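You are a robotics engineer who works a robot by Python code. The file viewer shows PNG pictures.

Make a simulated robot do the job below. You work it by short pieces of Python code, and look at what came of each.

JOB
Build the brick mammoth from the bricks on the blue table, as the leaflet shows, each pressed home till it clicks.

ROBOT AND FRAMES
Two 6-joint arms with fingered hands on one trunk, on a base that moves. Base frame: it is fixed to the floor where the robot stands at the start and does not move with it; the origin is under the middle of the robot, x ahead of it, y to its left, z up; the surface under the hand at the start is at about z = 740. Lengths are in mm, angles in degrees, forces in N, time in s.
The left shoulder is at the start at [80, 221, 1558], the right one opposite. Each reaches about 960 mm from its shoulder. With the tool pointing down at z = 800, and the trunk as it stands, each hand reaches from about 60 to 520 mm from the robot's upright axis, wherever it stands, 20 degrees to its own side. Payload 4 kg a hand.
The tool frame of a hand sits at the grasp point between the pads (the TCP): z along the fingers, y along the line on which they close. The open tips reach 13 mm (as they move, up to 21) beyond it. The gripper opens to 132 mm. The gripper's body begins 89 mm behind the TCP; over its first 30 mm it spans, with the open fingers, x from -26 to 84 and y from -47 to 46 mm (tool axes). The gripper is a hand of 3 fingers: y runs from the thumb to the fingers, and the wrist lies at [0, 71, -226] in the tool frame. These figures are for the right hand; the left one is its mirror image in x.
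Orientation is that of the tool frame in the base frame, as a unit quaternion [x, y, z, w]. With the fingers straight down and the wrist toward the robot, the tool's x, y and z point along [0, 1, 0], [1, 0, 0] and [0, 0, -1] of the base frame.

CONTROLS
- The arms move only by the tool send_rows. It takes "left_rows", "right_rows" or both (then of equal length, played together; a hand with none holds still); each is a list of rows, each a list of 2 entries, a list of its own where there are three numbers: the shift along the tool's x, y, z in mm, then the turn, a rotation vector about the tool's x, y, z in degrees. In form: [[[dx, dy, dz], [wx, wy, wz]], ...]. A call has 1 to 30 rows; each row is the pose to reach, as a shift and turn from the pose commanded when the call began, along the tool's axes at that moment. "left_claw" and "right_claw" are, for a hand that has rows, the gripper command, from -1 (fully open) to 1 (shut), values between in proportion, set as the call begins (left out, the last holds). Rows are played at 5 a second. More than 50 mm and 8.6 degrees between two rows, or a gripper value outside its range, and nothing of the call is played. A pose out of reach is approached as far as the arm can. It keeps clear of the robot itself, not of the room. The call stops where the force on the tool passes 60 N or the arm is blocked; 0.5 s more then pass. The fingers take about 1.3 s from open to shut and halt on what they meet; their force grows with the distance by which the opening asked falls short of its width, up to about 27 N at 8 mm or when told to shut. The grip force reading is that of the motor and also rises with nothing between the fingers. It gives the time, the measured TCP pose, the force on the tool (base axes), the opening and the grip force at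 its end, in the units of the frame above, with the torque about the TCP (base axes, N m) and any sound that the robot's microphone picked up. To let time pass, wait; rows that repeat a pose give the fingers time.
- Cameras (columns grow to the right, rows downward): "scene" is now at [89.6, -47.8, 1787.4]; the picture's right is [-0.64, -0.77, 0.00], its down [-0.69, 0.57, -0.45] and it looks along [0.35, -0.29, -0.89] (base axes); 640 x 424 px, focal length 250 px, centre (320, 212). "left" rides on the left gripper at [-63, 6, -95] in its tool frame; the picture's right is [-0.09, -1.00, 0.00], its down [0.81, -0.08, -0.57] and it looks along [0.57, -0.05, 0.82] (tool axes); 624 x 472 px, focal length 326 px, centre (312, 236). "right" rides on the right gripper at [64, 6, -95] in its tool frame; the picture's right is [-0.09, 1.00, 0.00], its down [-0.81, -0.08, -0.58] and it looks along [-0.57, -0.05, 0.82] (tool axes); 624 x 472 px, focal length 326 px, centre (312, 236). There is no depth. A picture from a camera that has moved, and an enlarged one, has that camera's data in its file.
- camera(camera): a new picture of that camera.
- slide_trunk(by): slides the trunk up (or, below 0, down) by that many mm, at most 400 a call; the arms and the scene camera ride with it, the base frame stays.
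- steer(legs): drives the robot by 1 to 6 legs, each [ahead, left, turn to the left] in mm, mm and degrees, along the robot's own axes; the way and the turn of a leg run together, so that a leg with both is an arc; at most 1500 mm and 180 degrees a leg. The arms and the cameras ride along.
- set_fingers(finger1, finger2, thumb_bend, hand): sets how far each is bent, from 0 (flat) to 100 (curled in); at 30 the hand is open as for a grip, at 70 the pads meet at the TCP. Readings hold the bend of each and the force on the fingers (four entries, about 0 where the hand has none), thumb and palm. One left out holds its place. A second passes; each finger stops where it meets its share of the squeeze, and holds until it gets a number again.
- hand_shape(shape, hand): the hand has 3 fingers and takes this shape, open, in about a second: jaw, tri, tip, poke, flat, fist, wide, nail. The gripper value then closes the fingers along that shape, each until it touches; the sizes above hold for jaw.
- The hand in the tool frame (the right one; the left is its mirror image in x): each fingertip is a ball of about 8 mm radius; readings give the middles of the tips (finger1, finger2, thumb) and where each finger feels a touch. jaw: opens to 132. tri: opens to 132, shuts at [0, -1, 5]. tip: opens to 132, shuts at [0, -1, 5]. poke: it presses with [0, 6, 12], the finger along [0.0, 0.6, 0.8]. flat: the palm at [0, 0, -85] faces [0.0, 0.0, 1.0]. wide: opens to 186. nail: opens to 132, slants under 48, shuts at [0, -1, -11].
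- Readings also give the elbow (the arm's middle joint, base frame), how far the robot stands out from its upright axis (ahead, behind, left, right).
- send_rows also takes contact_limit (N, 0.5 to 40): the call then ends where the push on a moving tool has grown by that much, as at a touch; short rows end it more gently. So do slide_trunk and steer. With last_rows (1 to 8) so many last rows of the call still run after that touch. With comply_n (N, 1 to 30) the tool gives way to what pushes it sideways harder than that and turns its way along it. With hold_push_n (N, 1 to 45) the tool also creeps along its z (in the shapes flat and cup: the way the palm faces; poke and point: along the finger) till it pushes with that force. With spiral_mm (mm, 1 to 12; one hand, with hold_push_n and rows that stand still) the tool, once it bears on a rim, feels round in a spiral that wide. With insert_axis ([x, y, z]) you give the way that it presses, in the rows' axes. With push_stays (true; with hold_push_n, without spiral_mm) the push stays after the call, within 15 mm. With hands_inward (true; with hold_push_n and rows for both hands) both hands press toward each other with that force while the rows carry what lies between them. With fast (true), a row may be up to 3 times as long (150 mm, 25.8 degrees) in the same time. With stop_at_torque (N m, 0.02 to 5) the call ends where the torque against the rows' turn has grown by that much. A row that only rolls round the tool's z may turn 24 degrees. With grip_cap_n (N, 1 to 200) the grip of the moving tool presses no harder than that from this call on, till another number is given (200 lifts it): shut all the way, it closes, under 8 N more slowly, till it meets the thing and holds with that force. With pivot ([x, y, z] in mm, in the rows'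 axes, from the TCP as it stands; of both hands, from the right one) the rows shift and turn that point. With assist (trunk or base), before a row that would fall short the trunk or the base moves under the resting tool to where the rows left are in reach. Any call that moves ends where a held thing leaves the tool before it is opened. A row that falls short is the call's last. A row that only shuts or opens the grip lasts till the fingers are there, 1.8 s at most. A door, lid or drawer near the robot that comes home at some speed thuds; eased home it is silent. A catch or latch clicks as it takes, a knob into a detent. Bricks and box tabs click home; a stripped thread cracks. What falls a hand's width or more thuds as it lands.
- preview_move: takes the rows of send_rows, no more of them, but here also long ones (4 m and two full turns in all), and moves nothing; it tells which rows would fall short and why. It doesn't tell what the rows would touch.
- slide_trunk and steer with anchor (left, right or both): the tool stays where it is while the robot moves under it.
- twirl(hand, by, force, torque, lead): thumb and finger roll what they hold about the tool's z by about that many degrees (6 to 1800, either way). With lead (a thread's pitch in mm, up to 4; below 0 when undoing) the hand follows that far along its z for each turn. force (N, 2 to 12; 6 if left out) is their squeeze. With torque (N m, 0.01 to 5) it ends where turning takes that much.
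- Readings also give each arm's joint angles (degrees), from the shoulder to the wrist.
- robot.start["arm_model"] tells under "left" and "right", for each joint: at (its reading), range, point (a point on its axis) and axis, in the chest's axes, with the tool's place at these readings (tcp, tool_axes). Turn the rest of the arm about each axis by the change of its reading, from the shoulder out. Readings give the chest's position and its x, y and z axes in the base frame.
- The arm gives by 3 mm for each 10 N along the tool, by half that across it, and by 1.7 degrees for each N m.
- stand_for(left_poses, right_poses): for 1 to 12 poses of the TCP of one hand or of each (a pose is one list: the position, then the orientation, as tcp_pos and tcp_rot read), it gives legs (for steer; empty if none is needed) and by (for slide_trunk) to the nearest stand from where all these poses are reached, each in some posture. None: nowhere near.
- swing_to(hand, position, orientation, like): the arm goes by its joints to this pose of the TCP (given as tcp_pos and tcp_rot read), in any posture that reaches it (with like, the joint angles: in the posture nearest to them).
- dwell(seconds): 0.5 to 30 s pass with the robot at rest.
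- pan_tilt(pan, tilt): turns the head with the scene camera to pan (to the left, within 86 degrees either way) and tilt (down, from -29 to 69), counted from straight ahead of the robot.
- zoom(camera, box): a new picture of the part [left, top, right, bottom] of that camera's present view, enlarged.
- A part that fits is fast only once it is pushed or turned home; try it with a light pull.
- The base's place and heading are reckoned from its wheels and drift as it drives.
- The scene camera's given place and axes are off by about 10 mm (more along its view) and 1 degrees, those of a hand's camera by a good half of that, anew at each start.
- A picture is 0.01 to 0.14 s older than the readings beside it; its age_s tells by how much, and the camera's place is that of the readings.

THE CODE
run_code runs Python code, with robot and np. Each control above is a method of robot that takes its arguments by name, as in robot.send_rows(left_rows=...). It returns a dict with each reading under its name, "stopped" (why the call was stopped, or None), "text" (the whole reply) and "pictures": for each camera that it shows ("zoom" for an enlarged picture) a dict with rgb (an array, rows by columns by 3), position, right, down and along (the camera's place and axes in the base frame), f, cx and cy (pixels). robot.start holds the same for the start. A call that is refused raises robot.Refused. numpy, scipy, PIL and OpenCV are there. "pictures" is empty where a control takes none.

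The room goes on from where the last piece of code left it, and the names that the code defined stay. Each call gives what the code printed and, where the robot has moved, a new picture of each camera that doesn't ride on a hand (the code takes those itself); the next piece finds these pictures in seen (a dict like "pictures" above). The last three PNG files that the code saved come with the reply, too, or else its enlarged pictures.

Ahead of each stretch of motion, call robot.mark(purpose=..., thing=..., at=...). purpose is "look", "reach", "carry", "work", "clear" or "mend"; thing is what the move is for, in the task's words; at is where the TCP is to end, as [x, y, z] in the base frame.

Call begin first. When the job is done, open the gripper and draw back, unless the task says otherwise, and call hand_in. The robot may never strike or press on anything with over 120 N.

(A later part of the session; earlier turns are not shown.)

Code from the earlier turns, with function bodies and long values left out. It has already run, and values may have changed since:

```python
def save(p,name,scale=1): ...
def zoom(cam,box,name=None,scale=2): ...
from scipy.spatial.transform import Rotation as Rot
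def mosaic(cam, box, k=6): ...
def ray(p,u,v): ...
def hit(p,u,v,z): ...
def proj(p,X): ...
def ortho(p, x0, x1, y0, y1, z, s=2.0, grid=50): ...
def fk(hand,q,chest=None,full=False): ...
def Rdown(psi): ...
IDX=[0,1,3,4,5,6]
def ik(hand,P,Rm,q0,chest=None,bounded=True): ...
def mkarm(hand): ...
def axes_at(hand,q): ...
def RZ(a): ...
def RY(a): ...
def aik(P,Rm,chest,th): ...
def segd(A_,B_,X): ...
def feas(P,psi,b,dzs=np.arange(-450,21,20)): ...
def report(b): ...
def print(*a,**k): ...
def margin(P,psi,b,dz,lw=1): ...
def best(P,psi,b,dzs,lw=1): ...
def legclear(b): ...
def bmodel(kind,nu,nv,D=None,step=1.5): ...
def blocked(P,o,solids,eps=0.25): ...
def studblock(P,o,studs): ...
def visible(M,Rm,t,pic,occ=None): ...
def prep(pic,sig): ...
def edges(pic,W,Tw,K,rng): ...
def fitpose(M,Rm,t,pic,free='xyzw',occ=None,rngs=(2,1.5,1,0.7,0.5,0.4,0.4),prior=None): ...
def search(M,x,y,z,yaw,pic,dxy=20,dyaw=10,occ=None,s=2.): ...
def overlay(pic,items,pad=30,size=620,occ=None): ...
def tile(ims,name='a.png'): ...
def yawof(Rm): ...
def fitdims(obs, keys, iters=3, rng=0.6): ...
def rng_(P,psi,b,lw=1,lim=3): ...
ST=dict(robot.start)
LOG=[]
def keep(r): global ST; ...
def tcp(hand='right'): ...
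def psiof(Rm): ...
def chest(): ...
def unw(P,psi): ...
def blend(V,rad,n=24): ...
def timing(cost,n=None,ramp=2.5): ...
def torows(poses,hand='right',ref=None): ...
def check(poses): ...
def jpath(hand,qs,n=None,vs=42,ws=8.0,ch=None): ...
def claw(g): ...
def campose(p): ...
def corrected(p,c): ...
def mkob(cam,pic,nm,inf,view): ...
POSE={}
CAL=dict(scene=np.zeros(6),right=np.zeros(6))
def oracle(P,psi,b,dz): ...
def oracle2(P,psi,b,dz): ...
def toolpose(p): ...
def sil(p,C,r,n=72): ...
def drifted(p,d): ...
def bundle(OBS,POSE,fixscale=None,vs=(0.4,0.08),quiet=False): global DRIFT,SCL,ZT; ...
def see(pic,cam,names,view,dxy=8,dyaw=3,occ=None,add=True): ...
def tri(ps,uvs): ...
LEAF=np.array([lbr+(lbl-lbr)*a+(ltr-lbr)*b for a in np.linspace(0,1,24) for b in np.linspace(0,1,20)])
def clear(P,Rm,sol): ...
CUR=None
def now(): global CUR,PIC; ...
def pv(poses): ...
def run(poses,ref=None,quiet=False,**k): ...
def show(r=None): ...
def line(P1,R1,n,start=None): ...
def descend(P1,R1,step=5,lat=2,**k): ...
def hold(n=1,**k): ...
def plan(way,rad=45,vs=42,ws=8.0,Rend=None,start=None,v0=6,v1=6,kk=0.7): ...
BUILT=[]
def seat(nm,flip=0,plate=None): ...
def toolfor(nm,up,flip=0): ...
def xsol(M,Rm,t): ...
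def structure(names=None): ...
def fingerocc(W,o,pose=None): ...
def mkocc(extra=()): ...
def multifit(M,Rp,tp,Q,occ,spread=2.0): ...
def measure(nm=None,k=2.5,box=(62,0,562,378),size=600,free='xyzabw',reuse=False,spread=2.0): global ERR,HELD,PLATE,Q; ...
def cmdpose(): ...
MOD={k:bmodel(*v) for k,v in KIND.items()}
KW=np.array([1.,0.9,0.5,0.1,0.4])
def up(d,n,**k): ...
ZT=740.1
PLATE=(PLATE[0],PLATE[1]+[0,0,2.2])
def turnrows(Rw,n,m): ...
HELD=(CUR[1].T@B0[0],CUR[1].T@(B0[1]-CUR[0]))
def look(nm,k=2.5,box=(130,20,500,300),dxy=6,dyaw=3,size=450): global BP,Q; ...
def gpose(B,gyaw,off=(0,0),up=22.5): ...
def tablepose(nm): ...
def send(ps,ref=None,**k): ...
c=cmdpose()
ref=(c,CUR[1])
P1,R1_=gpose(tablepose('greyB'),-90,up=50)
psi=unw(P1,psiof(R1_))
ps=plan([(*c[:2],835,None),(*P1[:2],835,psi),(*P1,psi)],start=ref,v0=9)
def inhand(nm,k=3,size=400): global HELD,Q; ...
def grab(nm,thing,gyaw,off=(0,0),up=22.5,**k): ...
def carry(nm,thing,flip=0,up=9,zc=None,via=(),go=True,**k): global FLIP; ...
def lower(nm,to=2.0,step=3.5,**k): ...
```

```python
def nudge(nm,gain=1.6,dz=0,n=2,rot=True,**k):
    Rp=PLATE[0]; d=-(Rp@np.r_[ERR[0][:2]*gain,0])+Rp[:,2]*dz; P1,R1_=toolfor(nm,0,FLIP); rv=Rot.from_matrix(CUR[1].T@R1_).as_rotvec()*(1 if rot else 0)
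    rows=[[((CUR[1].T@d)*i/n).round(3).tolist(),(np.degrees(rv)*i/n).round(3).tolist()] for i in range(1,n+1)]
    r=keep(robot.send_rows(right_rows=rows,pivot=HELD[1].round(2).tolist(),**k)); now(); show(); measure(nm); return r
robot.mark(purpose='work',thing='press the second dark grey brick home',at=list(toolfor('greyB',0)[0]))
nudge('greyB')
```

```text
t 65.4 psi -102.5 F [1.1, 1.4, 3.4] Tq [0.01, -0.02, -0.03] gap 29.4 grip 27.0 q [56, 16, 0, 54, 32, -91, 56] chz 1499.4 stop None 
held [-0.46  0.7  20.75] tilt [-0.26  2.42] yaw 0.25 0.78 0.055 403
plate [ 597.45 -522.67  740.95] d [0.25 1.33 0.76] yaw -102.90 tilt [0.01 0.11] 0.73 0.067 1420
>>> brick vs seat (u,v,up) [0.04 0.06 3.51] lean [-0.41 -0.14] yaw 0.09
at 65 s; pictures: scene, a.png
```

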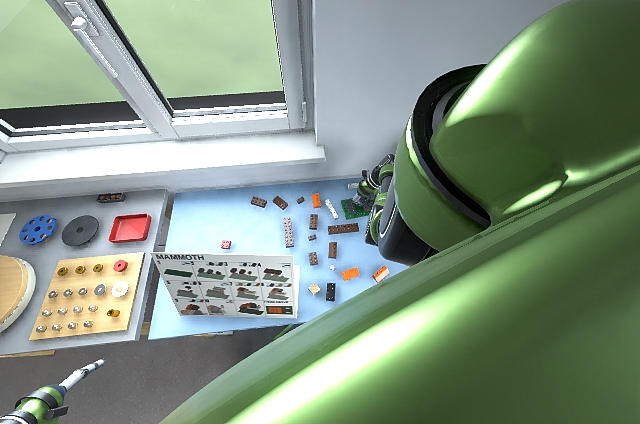

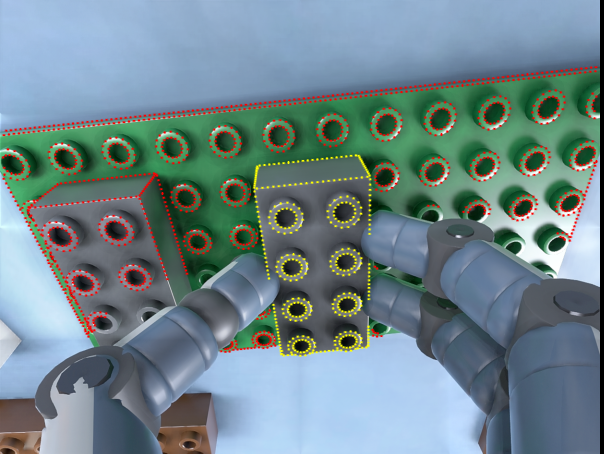

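```python
def press(nm,F=30,slip=2.8,meas=True,**k):
    ax=CUR[1].T@-PLATE[0][:,2]; f0=max(0,ST['right_ft_force'][2]); d=max(0,ERR[0][2])+slip*F/30+(F-f0)*0.4
    zs=list(np.linspace(0,d,5)[1:])+[d,d]+[d-F*0.22,d-F*0.42]
    r=keep(robot.send_rows(right_rows=[[(ax*z).round(3).tolist(),[0,0,0]] for z in zs],**k)); now(); show()
    if meas: measure(nm)
    return 'click' in r['text']
press('greyB')
```

```text
t 67.5 psi -102.5 F [-0.2, 0.8, 6.1] Tq [-0.07, 0.01, -0.02] gap 31.3 grip 27.6 q [56, 17, 0, 52, 32, -90, 55] chz 1498.4 stop None ['heard: click']
held [-0.54  1.27 19.84] tilt [-0.08  2.87] yaw 0.22 0.81 0.058 410
plate [ 596.92 -522.67  740.91] d [-0.53  0.   -0.05] yaw -102.84 tilt [-0.08  0.1 ] 0.74 0.067 1367
>>> brick vs seat (u,v,up) [0.06 0.15 0.13] lean [-0.02 -0.11] yaw 0.13
at 67 s; pictures: scene, a.png
```

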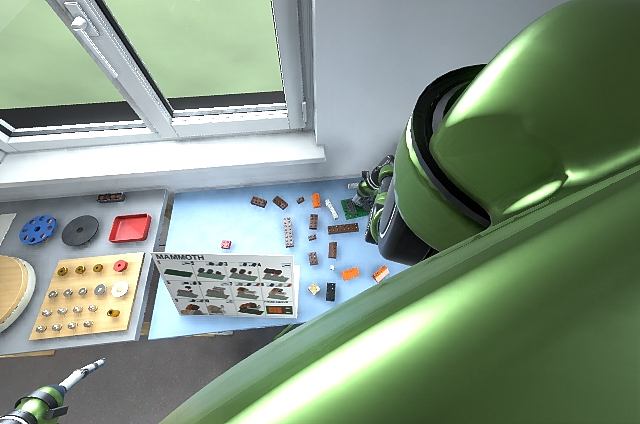

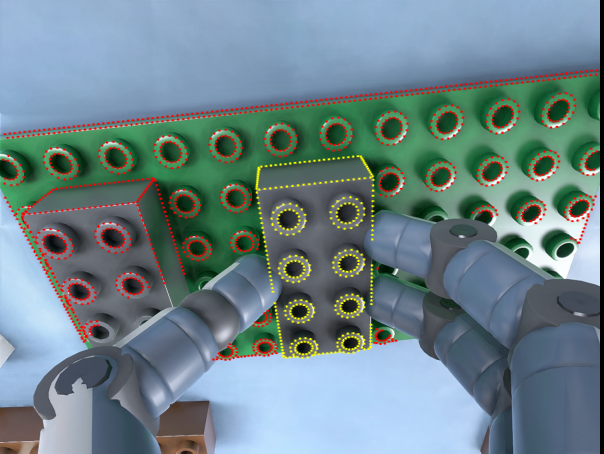

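```python
BUILT.append('greyB')
def check(poses):
    c,th=chest(); Qs=[];C=[]
    for p,r in poses:
        s=aik(p,r,c,th)
        if s is None: print('unreachable',p); continue
        Qs.append(s[0]); C.append(clear(p,r,s)+(np.hypot(*np.maximum([ (RZ(-th)@(s[1]-c))[0]+70,abs((RZ(-th)@(s[1]-c))[1])-125],0)),))
    Qs=np.array(Qs); C=np.array(C); print(len(poses),'rows; qmin',Qs.min(0).round()[IDX],'max',Qs.max(0).round()[IDX],'leaf,wall,column',C.min(0).round(),'tilt %.0f'%max(np.degrees(np.arccos(min(1,-r[2,2]))) for p,r in poses))
def goto(nm,thing,gyaw,gap,off=(0,0),up=50,zc=None,via=(),go=True,zs=None,lookk={},**k):
    f=max(0,ST['right_ft_force'][2]); ref=(CUR[0]-[0,0,0.4*f if f>2.5 else 0],CUR[1])
    P1,R1_=gpose(tablepose(nm),gyaw,off,up); psi=unw(P1,psiof(R1_)); zc=zc or max(835,CUR[0][2]+50)
    ps=plan([(*ref[0][:2],zs or zc,None),*via,(*P1[:2],zc,psi),(*P1,psi)],start=ref,**k); check(ps)
    if not go: print(robot.preview_move(right_rows=torows(ps[:30],ref=ref))['text'].split('\n')[0][:260]); return ps
    robot.mark(purpose='reach',thing=thing,at=list(P1)); r=send(ps,ref=ref,right_claw=claw(gap)); look(nm,**lookk)
ps=goto('s22','brown 2x2 slope',-90,54,off=(-7,0),zc=820,go=False)
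```

```text
15 rows; qmin [  56.    5.   54.  -24. -112.  -38.] max [ 66.  16.  78.  32. -90.  56.] leaf,wall,column [195.  75. 238.] tilt 12
every row is in reach
at 67 s; pictures: scene
```

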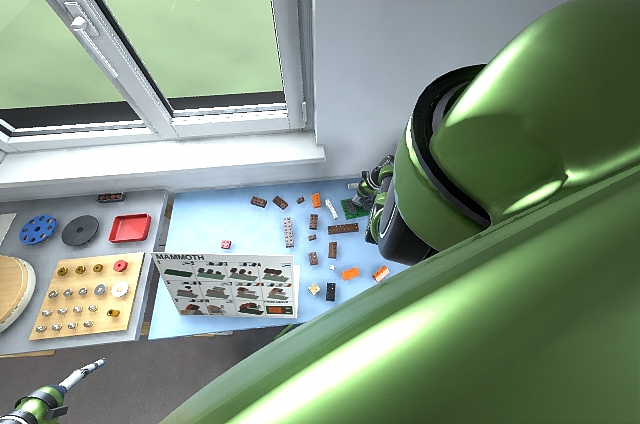

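```python
goto('s22','brown 2x2 slope',-90,54,off=(-7,0),zc=820)
r=keep(robot.hand_shape(shape='tip',hand='right')); now(); show(); print(r['right_fingertips'],r['right_bend'],r['right_shape'])
tile([PIC['rgb']],'b.png')
```

```text
15 rows; qmin [  56.    5.   54.  -24. -112.  -38.] max [ 66.  16.  78.  32. -90.  56.] leaf,wall,column [195.  75. 238.] tilt 12
t 71.0 psi -14.0 F [0.0, -0.5, 0.8] Tq [0.03, 0.02, 0.01] gap 54.2 grip 0.1 q [67, 11, 0, 64, -25, -108, -39] chz 1498.7 stop None 
   at [ 442.57 -605.3   792.32] miss [-1.24 -2.89  2.22] [ 0.17  0.01 -0.05]
s22 [ 446.03 -594.76  740.07] yaw 76.06 d [0.5 0.9] 0.76 0.082 203
t 71.9 psi -14.0 F [-0.8, -0.7, -0.2] Tq [0.01, 0.01, -0.04] gap 130.0 grip 0.1 q [67, 11, 0, 64, -25, -108, -39] chz 1498.7 stop None 
[[11.6, 71.7, 5.6], [-11.9, 72.0, 6.2], [-0.3, -72.7, 5.3]] [31.0, 31.0, 31.0] tip
at 72 s; pictures: scene, a.png, b.png
```

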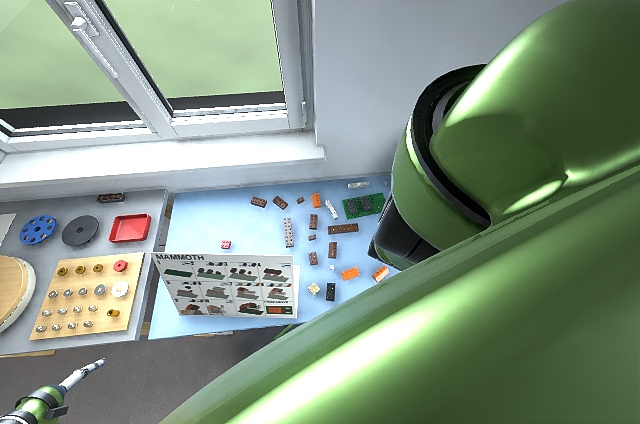

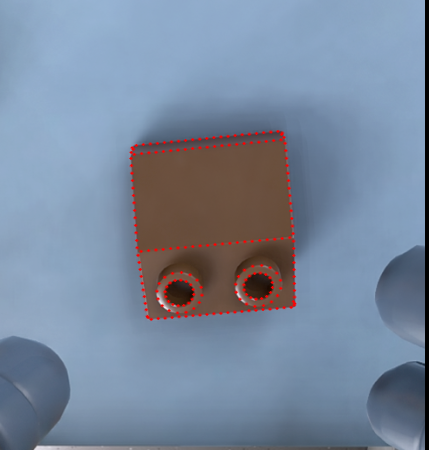

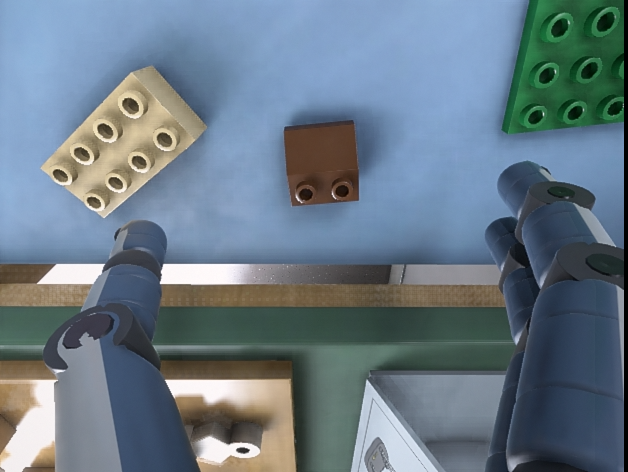

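```python
P1,R1_=gpose(BP,-90,(-6,0),22.0); robot.mark(purpose='reach',thing='brown 2x2 slope',at=list(P1))
r=descend(P1,R1_,contact_limit=6,right_claw=claw(48)); print(r['right_fingertips'])
if not r['stopped']:
    hold(right_claw=1); inhand('s22',size=600)
```

```text
t 73.8 psi -14.0 F [0.2, -0.6, 0.3] Tq [0.0, -0.01, -0.03] gap 46.9 grip 0.0 q [66, 14, 0, 56, -24, -102, -36] chz 1498.7 stop None 
   at [ 446.89 -598.94  759.5 ] miss [ 2.3   1.64 -2.57] [ 0.08 -0.03 -0.09]
[[12.4, 30.8, 5.1], [-11.8, 31.1, 5.0], [0.0, -32.0, 4.5]]
t 75.3 psi -14.0 F [-0.1, 0.1, -0.5] Tq [-0.02, 0.01, -0.02] gap 29.2 grip 27.2 q [66, 14, 0, 56, -24, -102, -36] chz 1498.7 stop None 
   at [ 446.78 -598.71  759.39] tips [[11.8, 20.6, 4.7], [-11.6, 21.3, 4.3], [0.6, -21.5, 2.8]] ff [12.3, 12.6, 0.1, 0.0, 25.1, 0.1] [[10.2, 15.9, 4.6], [-11.0, 16.0, 4.7], [0.1, -15.1, 2.9]]
held [ 3.92  0.25 18.22] tilt [0.08 1.93] yaw -0.81 0.66 0.062 185
at 75 s; pictures: scene, a.png
```

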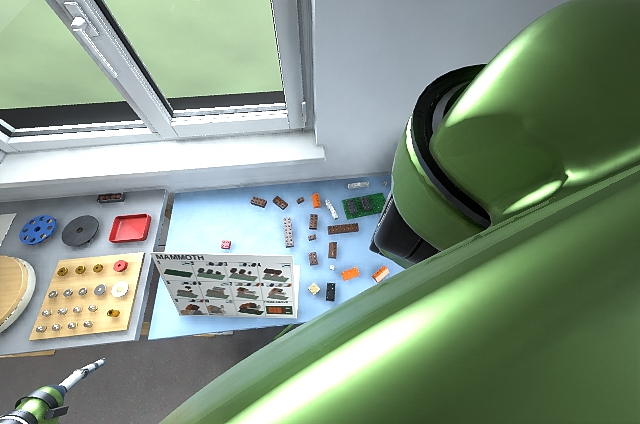

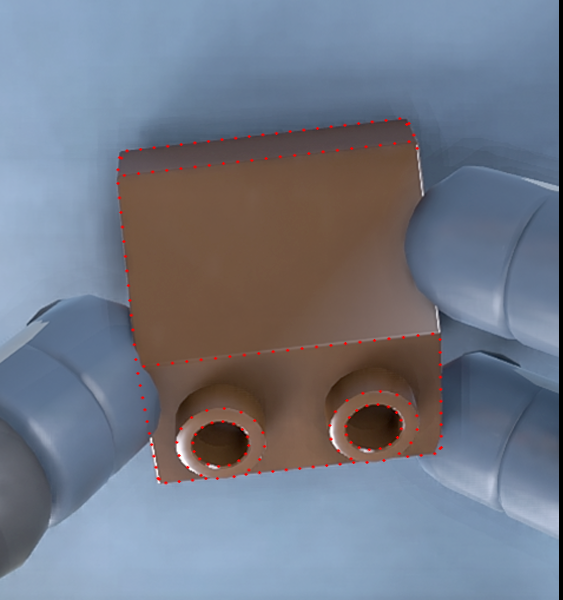

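```python
ELOG=[]
def reff(g=0.7):
    e=(CUR[0]+tcp()[0])/2-cmdpose(); ELOG.append(e); return (CUR[0]-g*e,CUR[1])
print('e',(CUR[0]+tcp()[0])/2-cmdpose())
BP=(RZ(yawof(CUR[1]@HELD[0])),np.r_[(CUR[0]+CUR[1]@HELD[1])[:2],CUR[0][2]-HELD[1][2]-0.5])
robot.mark(purpose='mend',thing='grip the brown 2x2 slope higher',at=list(CUR[0]+[0,0,3]))
up(3.2,2,right_claw=claw(38)); hold(right_claw=1); inhand('s22',size=500)
ps=carry('s22','brown 2x2 slope',up=10,go=False)
```

```text
e [ 0.97  1.18 -0.11]
t 76.4 psi -14.0 F [-0.6, 0.2, -0.3] Tq [-0.01, 0.01, -0.01] gap 37.9 grip 0.2 q [66, 13, 0, 56, -24, -102, -36] chz 1498.7 stop None 
   at [ 445.27 -600.93  761.18]
t 77.7 psi -14.0 F [0.1, 0.4, 2.0] Tq [0.04, -0.06, 0.01] gap 28.9 grip 27.1 q [66, 13, 0, 56, -24, -102, -36] chz 1498.7 stop None 
   at [ 445.23 -600.7   761.55] tips [[11.1, 20.6, 5.1], [-12.2, 21.8, 4.0], [-0.5, -20.8, 1.5]] ff [11.4, 13.2, 0.0, 0.1, 25.6, 0.0] [[9.6, 17.0, 6.4], [-10.7, 16.8, 3.9], [-0.1, -15.3, 2.7]]
held [ 4.29 -0.03 20.74] tilt [0.16 4.12] yaw 0.99 0.64 0.06 178
27 rows; qmin [  60.    5.   60.  -24. -112.  -36.] max [ 70.  12.  80.  37. -46. 134.] leaf,wall,column [192.  83. 234.] tilt 14
every row is in reach
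at 78 s; pictures: scene, a.png
```

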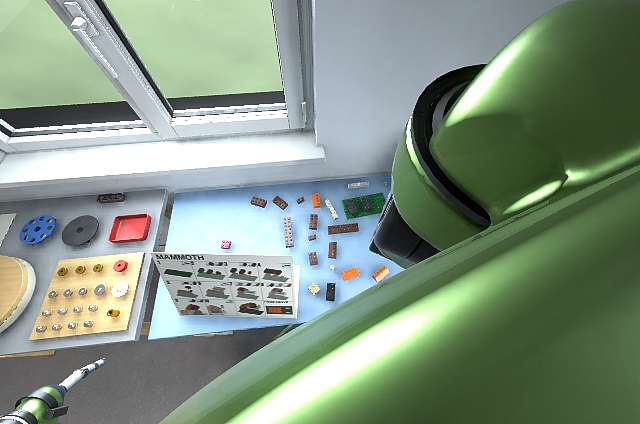

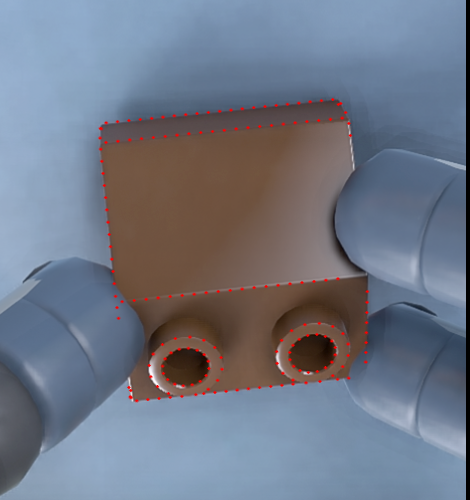

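```python
STEG=np.array([np.array([438,-735,738.])+np.array([-0.34,-0.94,0])*a+np.array([150,-54,262.])*b for a in np.arange(0,300,20) for b in np.linspace(0,1,20)])
LEAF=np.vstack([LEAF,STEG]); check(ps)
carry('s22','brown 2x2 slope',up=10)
```

```text
27 rows; qmin [  60.    5.   60.  -24. -112.  -36.] max [ 70.  12.  80.  37. -46. 134.] leaf,wall,column [100.  83. 234.] tilt 14
27 rows; qmin [  60.    5.   60.  -24. -112.  -36.] max [ 70.  12.  80.  37. -46. 134.] leaf,wall,column [100.  83. 234.] tilt 14
t 83.6 psi 168.5 F [-0.7, 0.3, -0.7] Tq [0.0, 0.0, 0.0] gap 26.0 grip 18.6 q [60, 7, 0, 68, 26, -48, 133] chz 1498.7 stop None 
   at [ 585.11 -578.55  778.67] miss [0.14 2.49 0.59] [ 0.11 -0.01  0.3 ]
held [ 0.92 -0.72 22.73] tilt [9.43 7.51] yaw 2.37 0.68 0.055 193
plate [ 597.99 -526.36  740.74] d [ 1.07 -3.69 -0.16] yaw -103.17 tilt [-0.1   0.16] 0.75 0.083 1665
>>> brick vs seat (u,v,up) [-9.2  -1.47  8.67] lean [ 9.52 -3.14] yaw -1.45
at 84 s; pictures: scene, a.png
```

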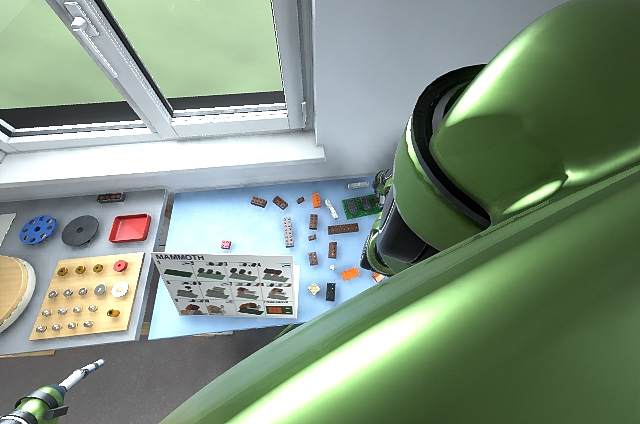

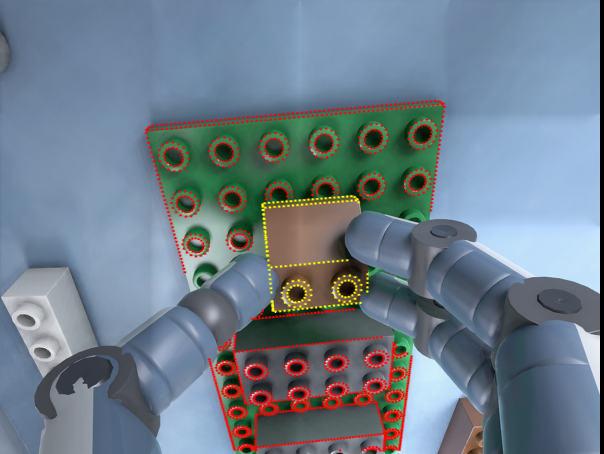

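```python
print([ (HELD[0].T@(np.array(tp)-HELD[1])).round(1).tolist() for tp in ST['right_fingertips']],ST['right_finger forces'])
def run(poses,ref=None,**k):
    ref=ref or reff()
    r=keep(robot.send_rows(right_rows=torows(poses,ref=ref),**k)); now(); show()
    print('   at',CUR[0].round(2),'miss',(CUR[0]-poses[-1][0]).round(2),np.degrees(Rot.from_matrix(CUR[1]@poses[-1][1].T).as_rotvec()).round(2),'e0',ELOG[-1].round(1) if ELOG else ''); return r
P1,R1_=toolfor('s22',7,0); ps=line(P1,R1_,4); check(ps)
run(ps); measure('s22')
print([ (HELD[0].T@(np.array(tp)-HELD[1])).round(1).tolist() for tp in ST['right_fingertips']],ST['right_finger forces'])
```

```text
[[8.7, -15.6, 21.9], [-15.2, -20.8, 19.1], [-4.7, 22.7, 17.0]] [8.6, 10.6, 0.1, 0.0, 15.8, 0.1]
4 rows; qmin [ 55.   7.  67.  13. -46. 134.] max [ 58.   8.  67.  23. -42. 139.] leaf,wall,column [112.  80. 255.] tilt 12
t 84.8 psi 169.2 F [0.1, 0.2, 0.8] Tq [0.01, 0.0, -0.02] gap 26.0 grip 18.8 q [55, 6, 0, 69, 13, -43, 139] chz 1498.1 stop None 
   at [ 586.52 -585.12  776.45] miss [ 0.12 -0.73 -0.  ] [-0.23 -0.3  -0.14] e0 [-0.5  0.3 -0.7]
held [ 0.82 -0.73 22.87] tilt [9.52 7.5 ] yaw 2.32 0.6 0.07 193
plate [ 596.92 -527.06  739.98] d [-1.07 -0.7  -0.76] yaw -103.24 tilt [-0.12  0.19] 0.76 0.077 1384
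>>> brick vs seat (u,v,up) [-0.26  1.36  7.58] lean [-0.05 -0.3 ] yaw -0.03
[[8.7, -15.6, 22.1], [-15.2, -20.8, 19.2], [-4.6, 22.7, 17.2]] [8.5, 10.5, 0.0, 0.0, 15.6, 0.0]
at 85 s; pictures: scene, a.png
```

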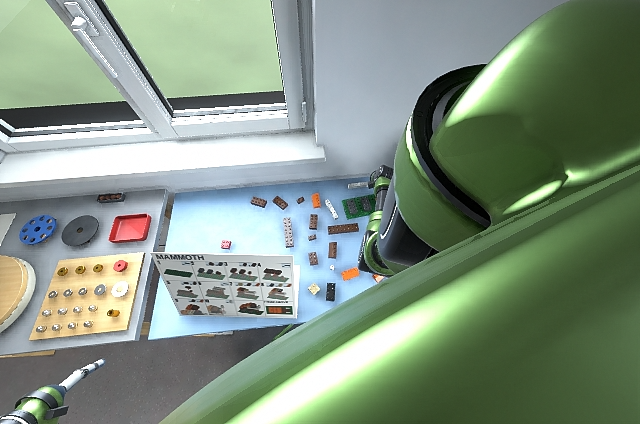

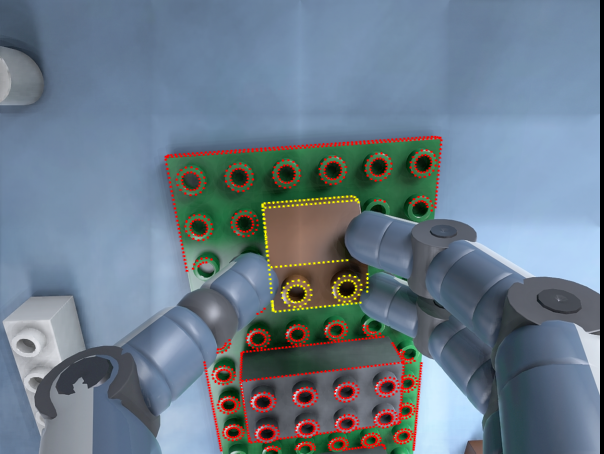

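```python
lower('s22',to=2.0)
```

```text
t 85.9 psi 169.1 F [-1.0, -0.4, 4.1] Tq [-0.04, -0.03, 0.03] gap 27.0 grip 27.5 q [55, 7, 0, 67, 13, -42, 139] chz 1498.4 stop None 
   at [ 585.44 -585.64  771.91] miss [ 0.19 -0.52  1.04] [ 0.09  0.25 -0.03] e0 [ 0.6 -0.3  0.1]
held [ 0.71 -0.76 22.2 ] tilt [10.63  7.43] yaw 2.87 0.58 0.073 192
plate [ 596.95 -526.69  739.72] d [ 0.02  0.37 -0.27] yaw -103.25 tilt [-0.01  0.03] 0.77 0.075 1305
>>> brick vs seat (u,v,up) [0.56 0.35 4.09] lean [1.03 0.24] yaw -0.72
at 86 s; pictures: scene, a.png
```

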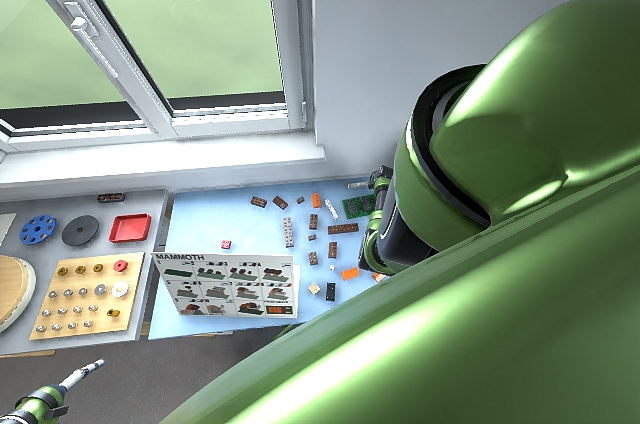

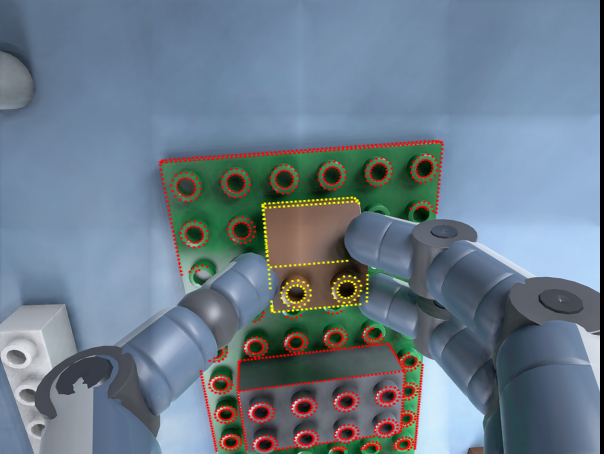

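```python
robot.mark(purpose='work',thing='press the brown 2x2 slope home',at=list(toolfor('s22',0)[0]))
nudge('s22',gain=1.6,dz=-0.5)
```

```text
t 86.6 psi 169.4 F [0.3, -0.1, 3.5] Tq [0.05, -0.05, -0.04] gap 26.8 grip 27.0 q [55, 7, 0, 68, 12, -42, 139] chz 1498.4 stop None 
held [ 0.52 -0.66 22.18] tilt [11.13  7.67] yaw 2.78 0.56 0.07 195
plate [ 596.46 -525.94  739.71] d [-0.48  0.75 -0.01] yaw -103.21 tilt [0.02 0.15] 0.78 0.074 1277
>>> brick vs seat (u,v,up) [0.56 0.47 4.01] lean [ 0.67 -0.23] yaw -0.29
at 87 s; pictures: scene, a.png
```

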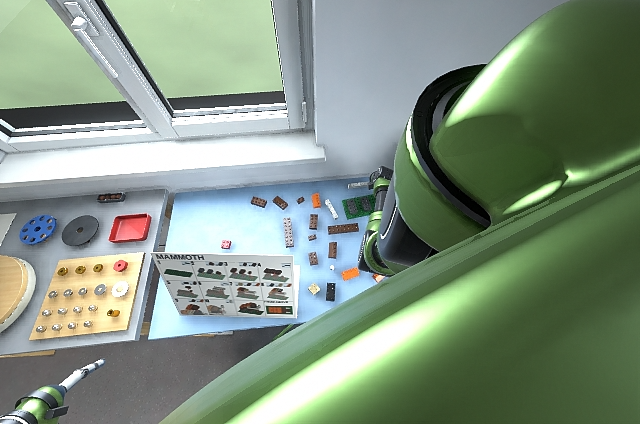

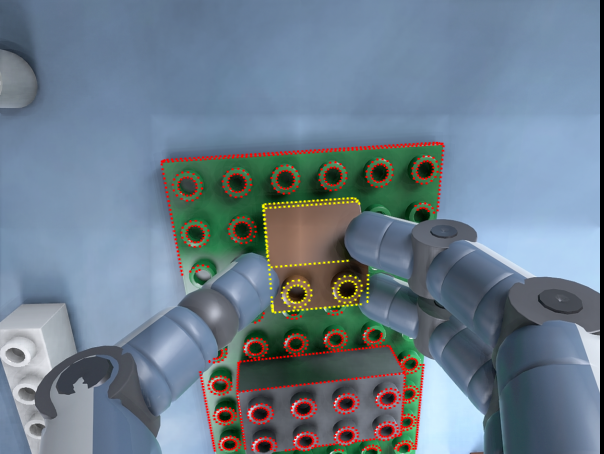

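```python
measure('s22',k=5,box=(190,110,460,380),size=900)
P,Rt=CUR; KW0=KW.copy()
for kw in ([1,1,0,0,0],[.01,.01,1,1,1],[1,1,1,1,1]):
    KW=np.array(kw,float)
    Rm,t,inf=fitpose(MOD['s22'],Rt@HELD[0],P+Rt@HELD[1],Q,free='xyzabw',occ=mkocc(),rngs=(.5,.4,.4,.4)); Rp=PLATE[0]
    print(kw,(Rp.T@(t-seat('s22')[1])).round(2),((Rp.T@Rm)[:2,2]*57.3).round(2),inf['rms'])
KW=KW0
```

```text
held [ 0.98 -0.69 21.78] tilt [10.64  7.79] yaw 2.81 0.59 0.064 195
plate [ 596.45 -525.92  739.69] d [-0.01  0.02 -0.02] yaw -103.19 tilt [0.04 0.16] 0.77 0.054 1320
>>> brick vs seat (u,v,up) [0.96 0.56 4.48] lean [ 0.21 -0.4 ] yaw -0.28
[1, 1, 0, 0, 0] [0.73 0.3  4.  ] [0.24 0.12] 0.043
[0.01, 0.01, 1, 1, 1] [0.88 0.46 4.56] [0.74 0.19] 0.055
[1, 1, 1, 1, 1] [0.87 0.49 4.45] [ 0.48 -0.14] 0.062
at 87 s; pictures: a.png
```

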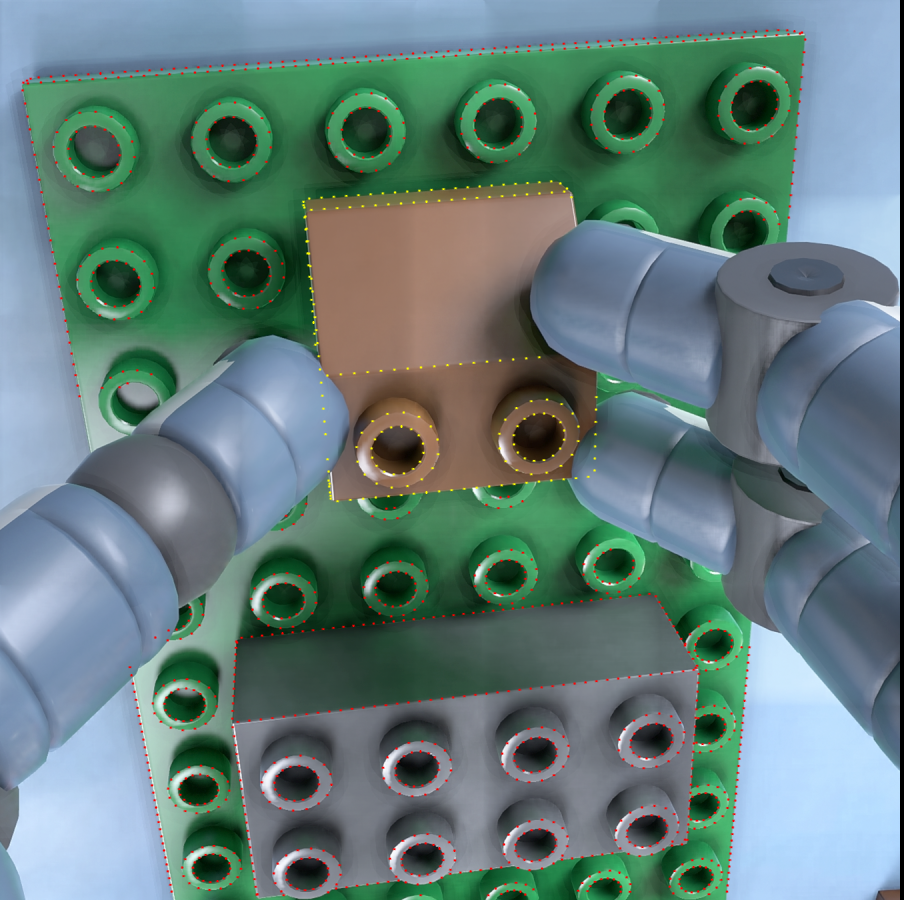

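```python
ERR=(np.array([0.72,0.4,4.1]),ERR[1],ERR[2])
nudge('s22',gain=2.0,rot=False)
```

```text
t 87.3 psi 169.3 F [0.9, -1.2, 4.1] Tq [-0.02, -0.02, 0.03] gap 26.8 grip 27.3 q [55, 6, 0, 68, 12, -42, 139] chz 1498.4 stop None 
held [ 0.82 -0.68 22.01] tilt [10.67  7.63] yaw 2.82 0.57 0.09 195
plate [ 596.95 -526.06  740.27] d [ 0.49 -0.14  0.58] yaw -103.26 tilt [0.05 0.02] 0.77 0.073 1273
>>> brick vs seat (u,v,up) [0.76 0.51 4.34] lean [ 0.02 -0.27] yaw -0.19
at 87 s; pictures: scene, a.png
```

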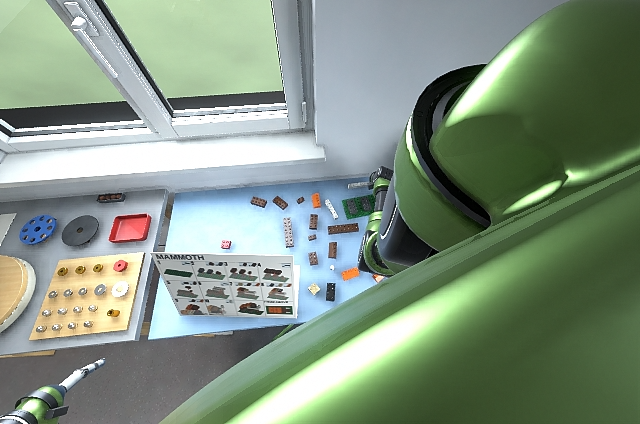

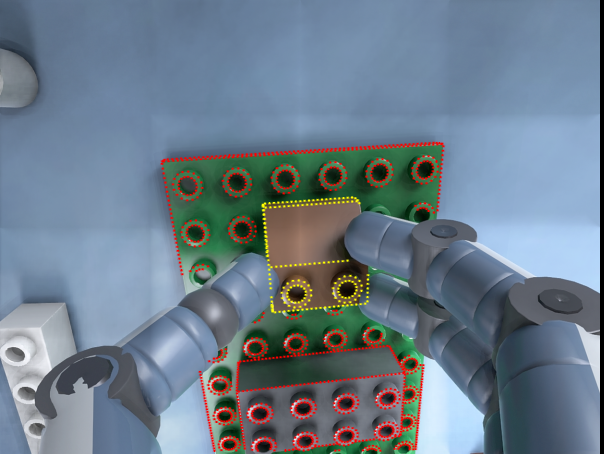

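```python
c=cmdpose(); print(c,CUR[0],tcp()[0],'e in plate axes',PLATE[0].T@((CUR[0]+tcp()[0])/2-c))
for s in LOG[-4:]: print(s['t'],s['right_joint angles'],s['right_tcp_pos'],s['right_ft_force'],s.get('right_mean force'))
```

```text
[ 584.77 -582.08  770.42] [ 585.58 -584.73  772.42] [ 586.1 -583.7  772.3] e in plate axes [1.83 1.53 1.94]
84.8 [55.0, 6.5, 0.0, 68.7, 13.2, -43.0, 139.3] [586.6, -585.2, 776.1] [0.1, 0.2, 0.8] None
85.9 [55.0, 7.1, 0.0, 67.2, 13.1, -42.5, 139.1] [586.1, -584.2, 772.3] [-1.0, -0.4, 4.1] None
86.6 [54.7, 6.6, 0.0, 67.7, 12.5, -41.8, 139.1] [586.1, -584.0, 772.3] [0.3, -0.1, 3.5] None
87.3 [54.6, 6.5, 0.0, 67.9, 12.3, -41.7, 139.1] [586.1, -583.7, 772.3] [0.9, -1.2, 4.1] None
at 87 s; pictures: scene
```

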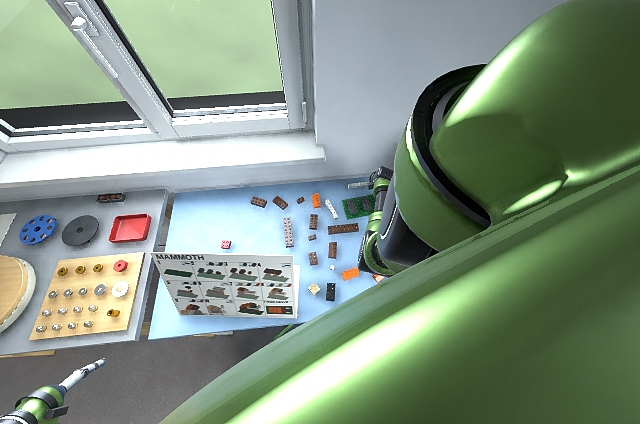

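```python
ERR=(np.array([0.7,0.45,4.1]),ERR[1],ERR[2])
nudge('s22',gain=1.7,rot=False)
```

```text
t 88.0 psi 169.3 F [0.7, -0.6, 1.7] Tq [-0.04, 0.0, 0.0] gap 26.8 grip 26.9 q [54, 6, 0, 68, 12, -42, 140] chz 1498.4 stop None 
held [ 0.55 -0.74 22.28] tilt [10.87  7.76] yaw 2.81 0.62 0.077 191
plate [ 595.92 -524.94  740.34] d [-1.03  1.12  0.07] yaw -103.29 tilt [0.06 0.  ] 0.78 0.073 1271
>>> brick vs seat (u,v,up) [-0.44  0.13  3.2 ] lean [ 0.23 -0.3 ] yaw -0.07
at 88 s; pictures: scene, a.png
```

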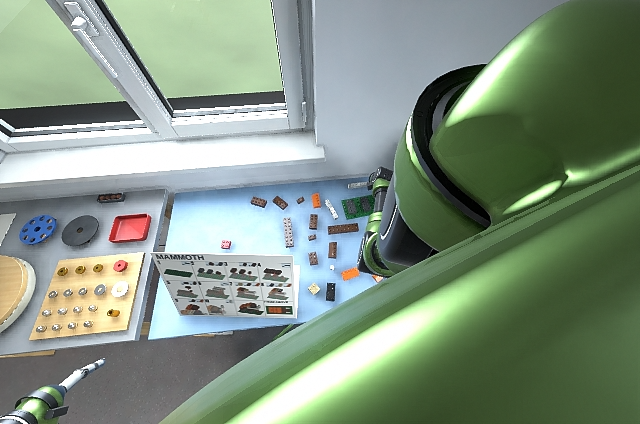

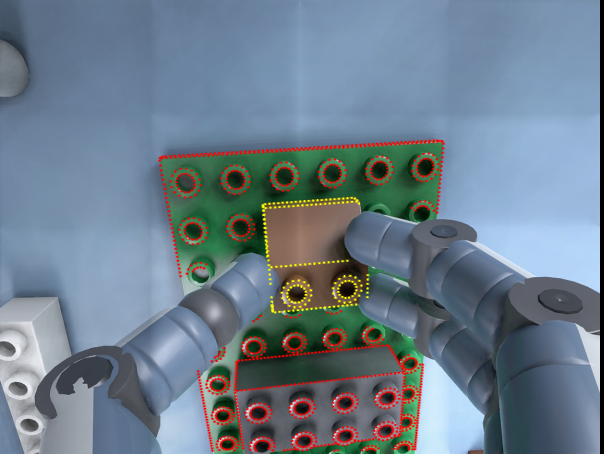

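```python
press('s22',F=22)
```

```text
t 90.0 psi 169.5 F [0.5, -2.2, 4.6] Tq [0.07, 0.15, 0.03] gap 27.7 grip 26.8 q [54, 6, 0, 67, 12, -41, 140] chz 1498.2 stop None ['heard: click']
held [ 0.41  0.32 21.91] tilt [11.22  7.9 ] yaw 2.44 0.61 0.051 189
plate [ 596.23 -521.79  740.11] d [ 0.3   3.15 -0.23] yaw -103.05 tilt [0.02 0.01] 0.76 0.071 1197
>>> brick vs seat (u,v,up) [-0.31  0.09 -0.15] lean [ 0.58 -0.2 ] yaw -0.03
at 90 s; pictures: scene, a.png
```

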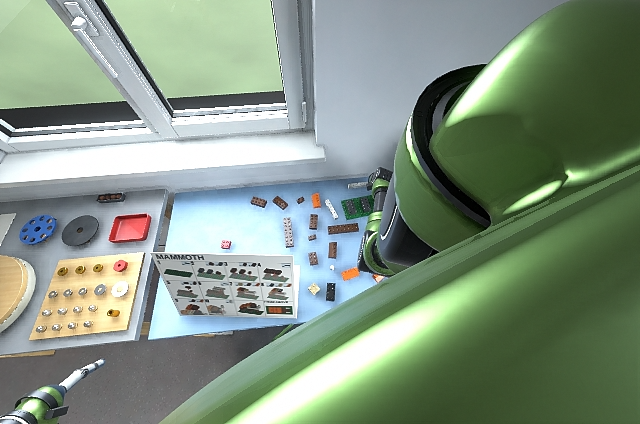

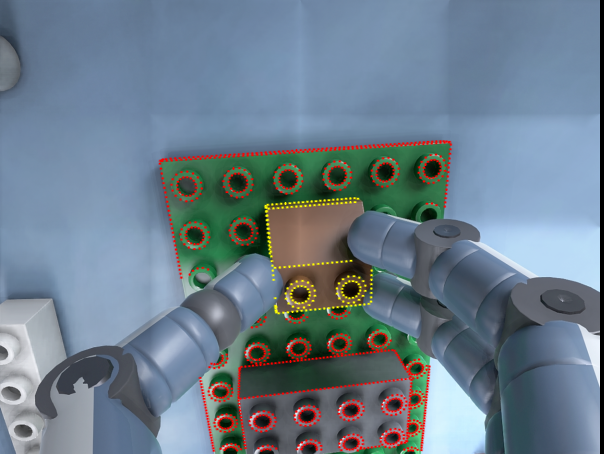

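```python
BUILT.append('s22')
ps=goto('b12A','brown 1x2 brick',90,40,up=48,zc=825,via=[(690,-300,825,None)],go=False)
c,th=chest()
for nm,gy,up_ in (('b12A',90,22),('b12A',90,48),('b24B',90,22),('b24B',90,48),('b24C',90,22),('b24C',90,46),('b24C',90,80)):
    P1,R1_=gpose(tablepose(nm),gy,up=up_); out=[]
    for dz in (0,-60,-80,-100,-120):
        s=aik(P1,R1_,c+[0,0,dz],th); out.append((dz,None if s is None else (round(s[0][3]),round(s[0][6]),np.round(clear(P1,R1_,s)).tolist())))
    print(nm,up_,out)
```

```text
14 rows; qmin [  16.   -1.   64.   -7.  -50. -173.] max [ 54.  11.  86.  12. -36. 179.] leaf,wall,column [ 90.   2. 205.] tilt 13
right hand would fall short: row 8, 9, 10, 11 (row 8: joint 6 at its end (1 is at the shoulder); short by 30.0 mm and 1.0 degrees; another posture of the arm reaches the last pose; with assist the robot looks for a place from which the rows are in reach)
b12A 22 [(0, (57, 160, [89.0, 9.0])), (-60, (73, 164, [68.0, 9.0])), (-80, (77, 165, [64.0, 9.0])), (-100, (81, 166, [61.0, 9.0])), (-120, (85, 167, [60.0, 9.0]))]
b12A 48 [(0, (64, 162, [91.0, 2.0])), (-60, (78, 166, [70.0, 2.0])), (-80, (82, 166, [66.0, 2.0])), (-100, (86, 167, [62.0, 2.0])), (-120, (90, 167, [61.0, 2.0]))]
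b24B 22 [(0, None), (-60, (48, -85, [43.0, 12.0])), (-80, (54, -88, [26.0, 12.0])), (-100, (59, -91, [12.0, 12.0])), (-120, (64, -94, [1.0, 12.0]))]
b24B 48 [(0, (33, -78, [101.0, 6.0])), (-60, (56, -89, [40.0, 6.0])), (-80, (61, -92, [25.0, 6.0])), (-100, (65, -95, [13.0, 6.0])), (-120, (69, -97, [3.0, 6.0]))]
b24C 22 [(0, None), (-60, None), (-80, (33, -94, [63.0, 1.0])), (-100, (42, -98, [35.0, 1.0])), (-120, (48, -101, [12.0, 1.0]))]
b24C 46 [(0, None), (-60, (35, -95, [76.0, -6.0])), (-80, (43, -99, [51.0, -6.0])), (-100, (49, -102, [28.0, -6.0])), (-120, (55, -105, [8.0, -6.0]))]
b24C 80 [(0, None), (-60, (48, -101, [65.0, -6.0])), (-80, (53, -104, [43.0, -6.0])), (-100, (58, -107, [24.0, -6.0])), (-120, (62, -109, [6.0, -6.0]))]
at 90 s; pictures: scene
```

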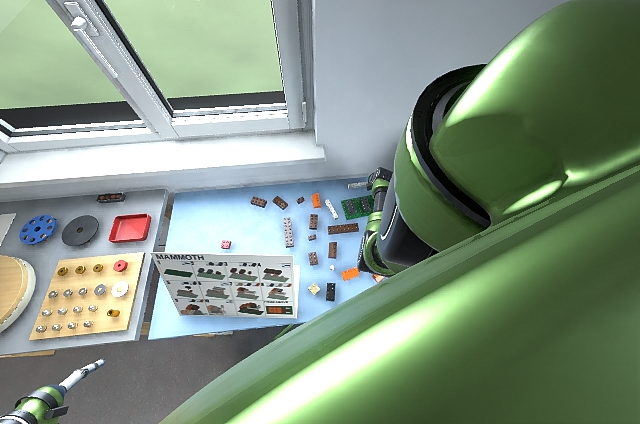

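```python
kw=dict(up=46,zc=822,via=[(680,-310,822,-166)])
ps=goto('b12A','brown 1x2 brick',90,40,go=False,**kw)
if 'every row' in robot.preview_move(right_rows=torows(ps,ref=CUR))['text']:
    goto('b12A','brown 1x2 brick',90,40,**kw)
```

```text
13 rows; qmin [ 16.  -2.  64.  11. -51. 141.] max [ 54.  11.  86.  14. -35. 163.] leaf,wall,column [ 91.   2. 200.] tilt 13
every row is in reach
13 rows; qmin [ 16.  -2.  64.  11. -51. 141.] max [ 54.  11.  86.  14. -35. 163.] leaf,wall,column [ 91.   2. 200.] tilt 13
t 93.2 psi -170.9 F [-0.3, -0.4, 0.8] Tq [-0.01, 0.01, 0.03] gap 40.9 grip 0.0 q [16, 10, 0, 66, 11, -36, 163] chz 1499.4 stop None 
   at [ 739.15 -277.32  786.55] miss [-2.03  1.68  0.45] [-0.39 -0.24  0.19] e0 [ 0.6 -0.3  0.1]
b12A [ 738.53 -276.42  739.18] yaw 99.13 d [-2.7  2.6] 0.74 0.076 169
at 93 s; pictures: scene, a.png
```

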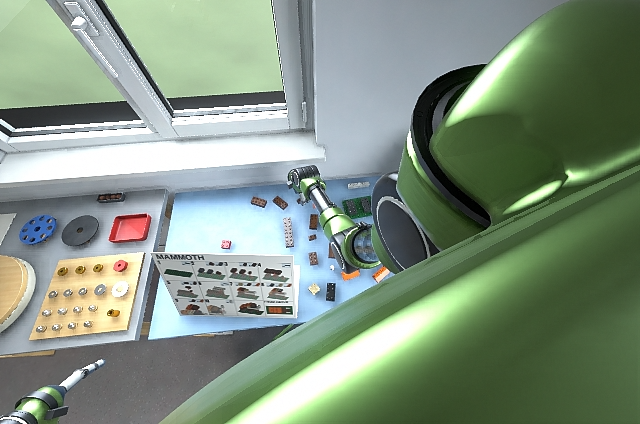

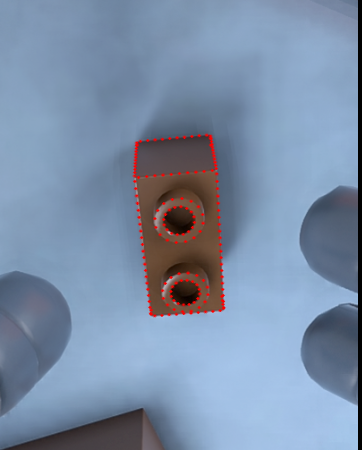

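```python
def relfit(nm):
    global Q,BP
    Q=corrected(mosaic('right',[208,100,416,310],k=2.5),CAL['right']); x,y=BP[1][:2]; rd=nm[0]=='r'
    Rm,t=search(MOD[nm],x,y,BP[1][2],yawof(BP[0]),Q,dxy=4,dyaw=0)
    Rm,t,inf=fitpose(MOD[nm],Rm,t,Q,free='xyz' if rd else 'xyzw',occ=mkocc()); BP=(Rm,t); return inf['inl']
def grab(nm,thing,gyaw,off=(0,0),up=22.5,tol=(3,3,1.3),gap=None,tilt=0,**k):
    P1,R1_=gpose(BP,gyaw,off,up); robot.mark(purpose='reach',thing=thing,at=list(P1))
    r=descend(P1,R1_,contact_limit=6,**({} if gap is None else dict(right_claw=claw(gap))))
    if r['stopped']: return 0
    for i in range(2):
        inl=relfit(nm); P1,R1_=gpose(BP,gyaw,off,up); d=CUR[1].T@(P1-CUR[0]); print('   to go (tool axes)',d.round(2),inl)
        if inl<0.45: return 0
        if (np.abs(d)<tol).all(): break
        run(line(P1,R1_,1),ref=reff(0.4))
    hold(right_claw=1,**k); return inhand(nm)
if grab('b12A','brown 1x2 brick',90,up=18.5,tol=(2,3,2))>0.5:
    P1,R1_=toolfor('b12A',12+75,0); print(P1,psiof(R1_))
    psi=unw(P1,psiof(R1_))
    ps=plan([(*CUR[0][:2],800,None),(670,-340,850,-150),(*P1,psi)],Rend=R1_,v1=15); pv(ps)
```

```text
t 94.9 psi -170.9 F [0.5, 0.4, 1.0] Tq [0.02, 0.0, -0.01] gap 40.9 grip 0.1 q [16, 12, 0, 58, 14, -31, 160] chz 1499.4 stop None 
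   at [ 737.48 -276.38  757.38] miss [-1.05  0.04 -0.3 ] [ 0.24  0.22 -0.02] e0 [ 0.7  2.6 -0.5]
   to go (tool axes) [ 1.23 -1.54 -0.13] 0.75
t 97.1 psi -170.9 F [0.0, 0.3, -0.9] Tq [-0.01, -0.04, 0.04] gap 14.8 grip 27.0 q [16, 12, 0, 58, 14, -31, 160] chz 1499.4 stop None 
   at [ 737.77 -276.51  757.46] tips [[11.5, 13.0, 4.9], [-13.2, 14.6, 4.0], [0.0, -13.7, 1.4]] ff [12.9, 12.1, 0.0, 0.0, 24.9, 0.1] [[10.8, 7.8, 4.5], [-11.4, 8.7, 4.0], [-0.3, -7.4, 3.2]]
held [ 1.54 -0.12 16.72] tilt [-0.19  4.87] yaw 178.86 0.73 0.057 177
[ 584.74 -577.95  869.4 ] 75.8110212829443
34 rows; qmin [  16.    2.   59.  -35. -112. -108.] max [ 50.  12.  85.  39. -32. 160.] leaf,wall,column [ 88.   8. 222.] tilt 19
Traceback (most recent call last):
  File "code67", line 20, in <module>
    ps=plan([(*CUR[0][:2],800,None),(670,-340,850,-150),(*P1,psi)],Rend=R1_,v1=15); pv(ps)
                                                                                    ~~^^^^
  File "code28", line 21, in pv
    check(poses); print(robot.preview_move(right_rows=torows(poses,ref=CUR))['text'].split('\n')[0][:260])
                        ~~~~~~~~~~~~~~~~~~^^^^^^^^^^^^^^^^^^^^^^^^^^^^^^^^^^
Refused: the rows must be a list of 1 to 30 entries
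at 97 s; pictures: scene, a.png
```

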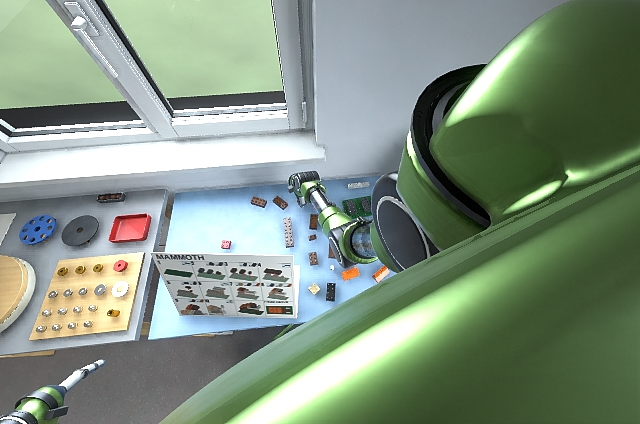

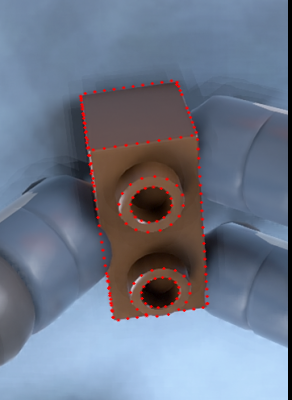

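```python
FLIP=180; P1,R1_=toolfor('b12A',14+75,FLIP); psi=unw(P1,psiof(R1_)); print(P1,psi)
ps=plan([(*CUR[0][:2],800,None),(670,-340,850,-150),(*P1,psi)],Rend=R1_,v1=15); check(ps)
tx=robot.preview_move(right_rows=torows(ps,ref=CUR))['text']; print(tx[:200])
if 'every row' in tx:
    robot.mark(purpose='carry',thing='brown 1x2 brick',at=list(P1-[0,0,75]))
    send(ps); r=keep(robot.slide_trunk(by=-75)); now(); show(); print(CUR[0]); measure('b12A')
```

```text
[ 582.51 -574.7   871.4 ] -104.18659322640497
12 rows; qmin [  16.    1.   58.   13. -107.   62.] max [ 61.  15.  87.  36. -31. 160.] leaf,wall,column [ 88.   8. 220.] tilt 5
every row is in reach
right fingertips at the last pose, as now bent (base frame): [[591.0, -591.0, 867.0], [567.0, -586.0, 868.0], [586.0, -562.0, 868.0]]
t 100.1 psi -104.3 F [-0.8, 0.0, -0.9] Tq [0.02, 0.01, 0.0] gap 14.7 grip 27.0 q [62, 14, 0, 75, 30, -107, 62] chz 1498.2 stop None 
   at [ 579.54 -572.33  870.2 ] miss [-2.96  2.36 -1.2 ] [ 0.09  0.1  -0.12] e0 [ 0.7  2.6 -0.5]
t 101.5 psi -104.3 F [1.1, 0.2, 0.3] Tq [0.0, 0.0, 0.0] gap 14.8 grip 27.0 q [61, 14, 0, 75, 30, -108, 62] chz 1423.9 stop None 
[ 580.22 -572.87  795.56]
held [ 1.6  -0.24 16.93] tilt [-0.17  4.86] yaw 178.80 0.67 0.096 177
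plate [ 593.08 -524.02  740.48] d [-3.15 -2.24  0.37] yaw -103.92 tilt [0.02 0.  ] 0.74 0.075 1774
>>> brick vs seat (u,v,up) [-4.27  0.75 12.58] lean [-0.04  0.19] yaw 0.82
at 101 s; pictures: scene, a.png
```

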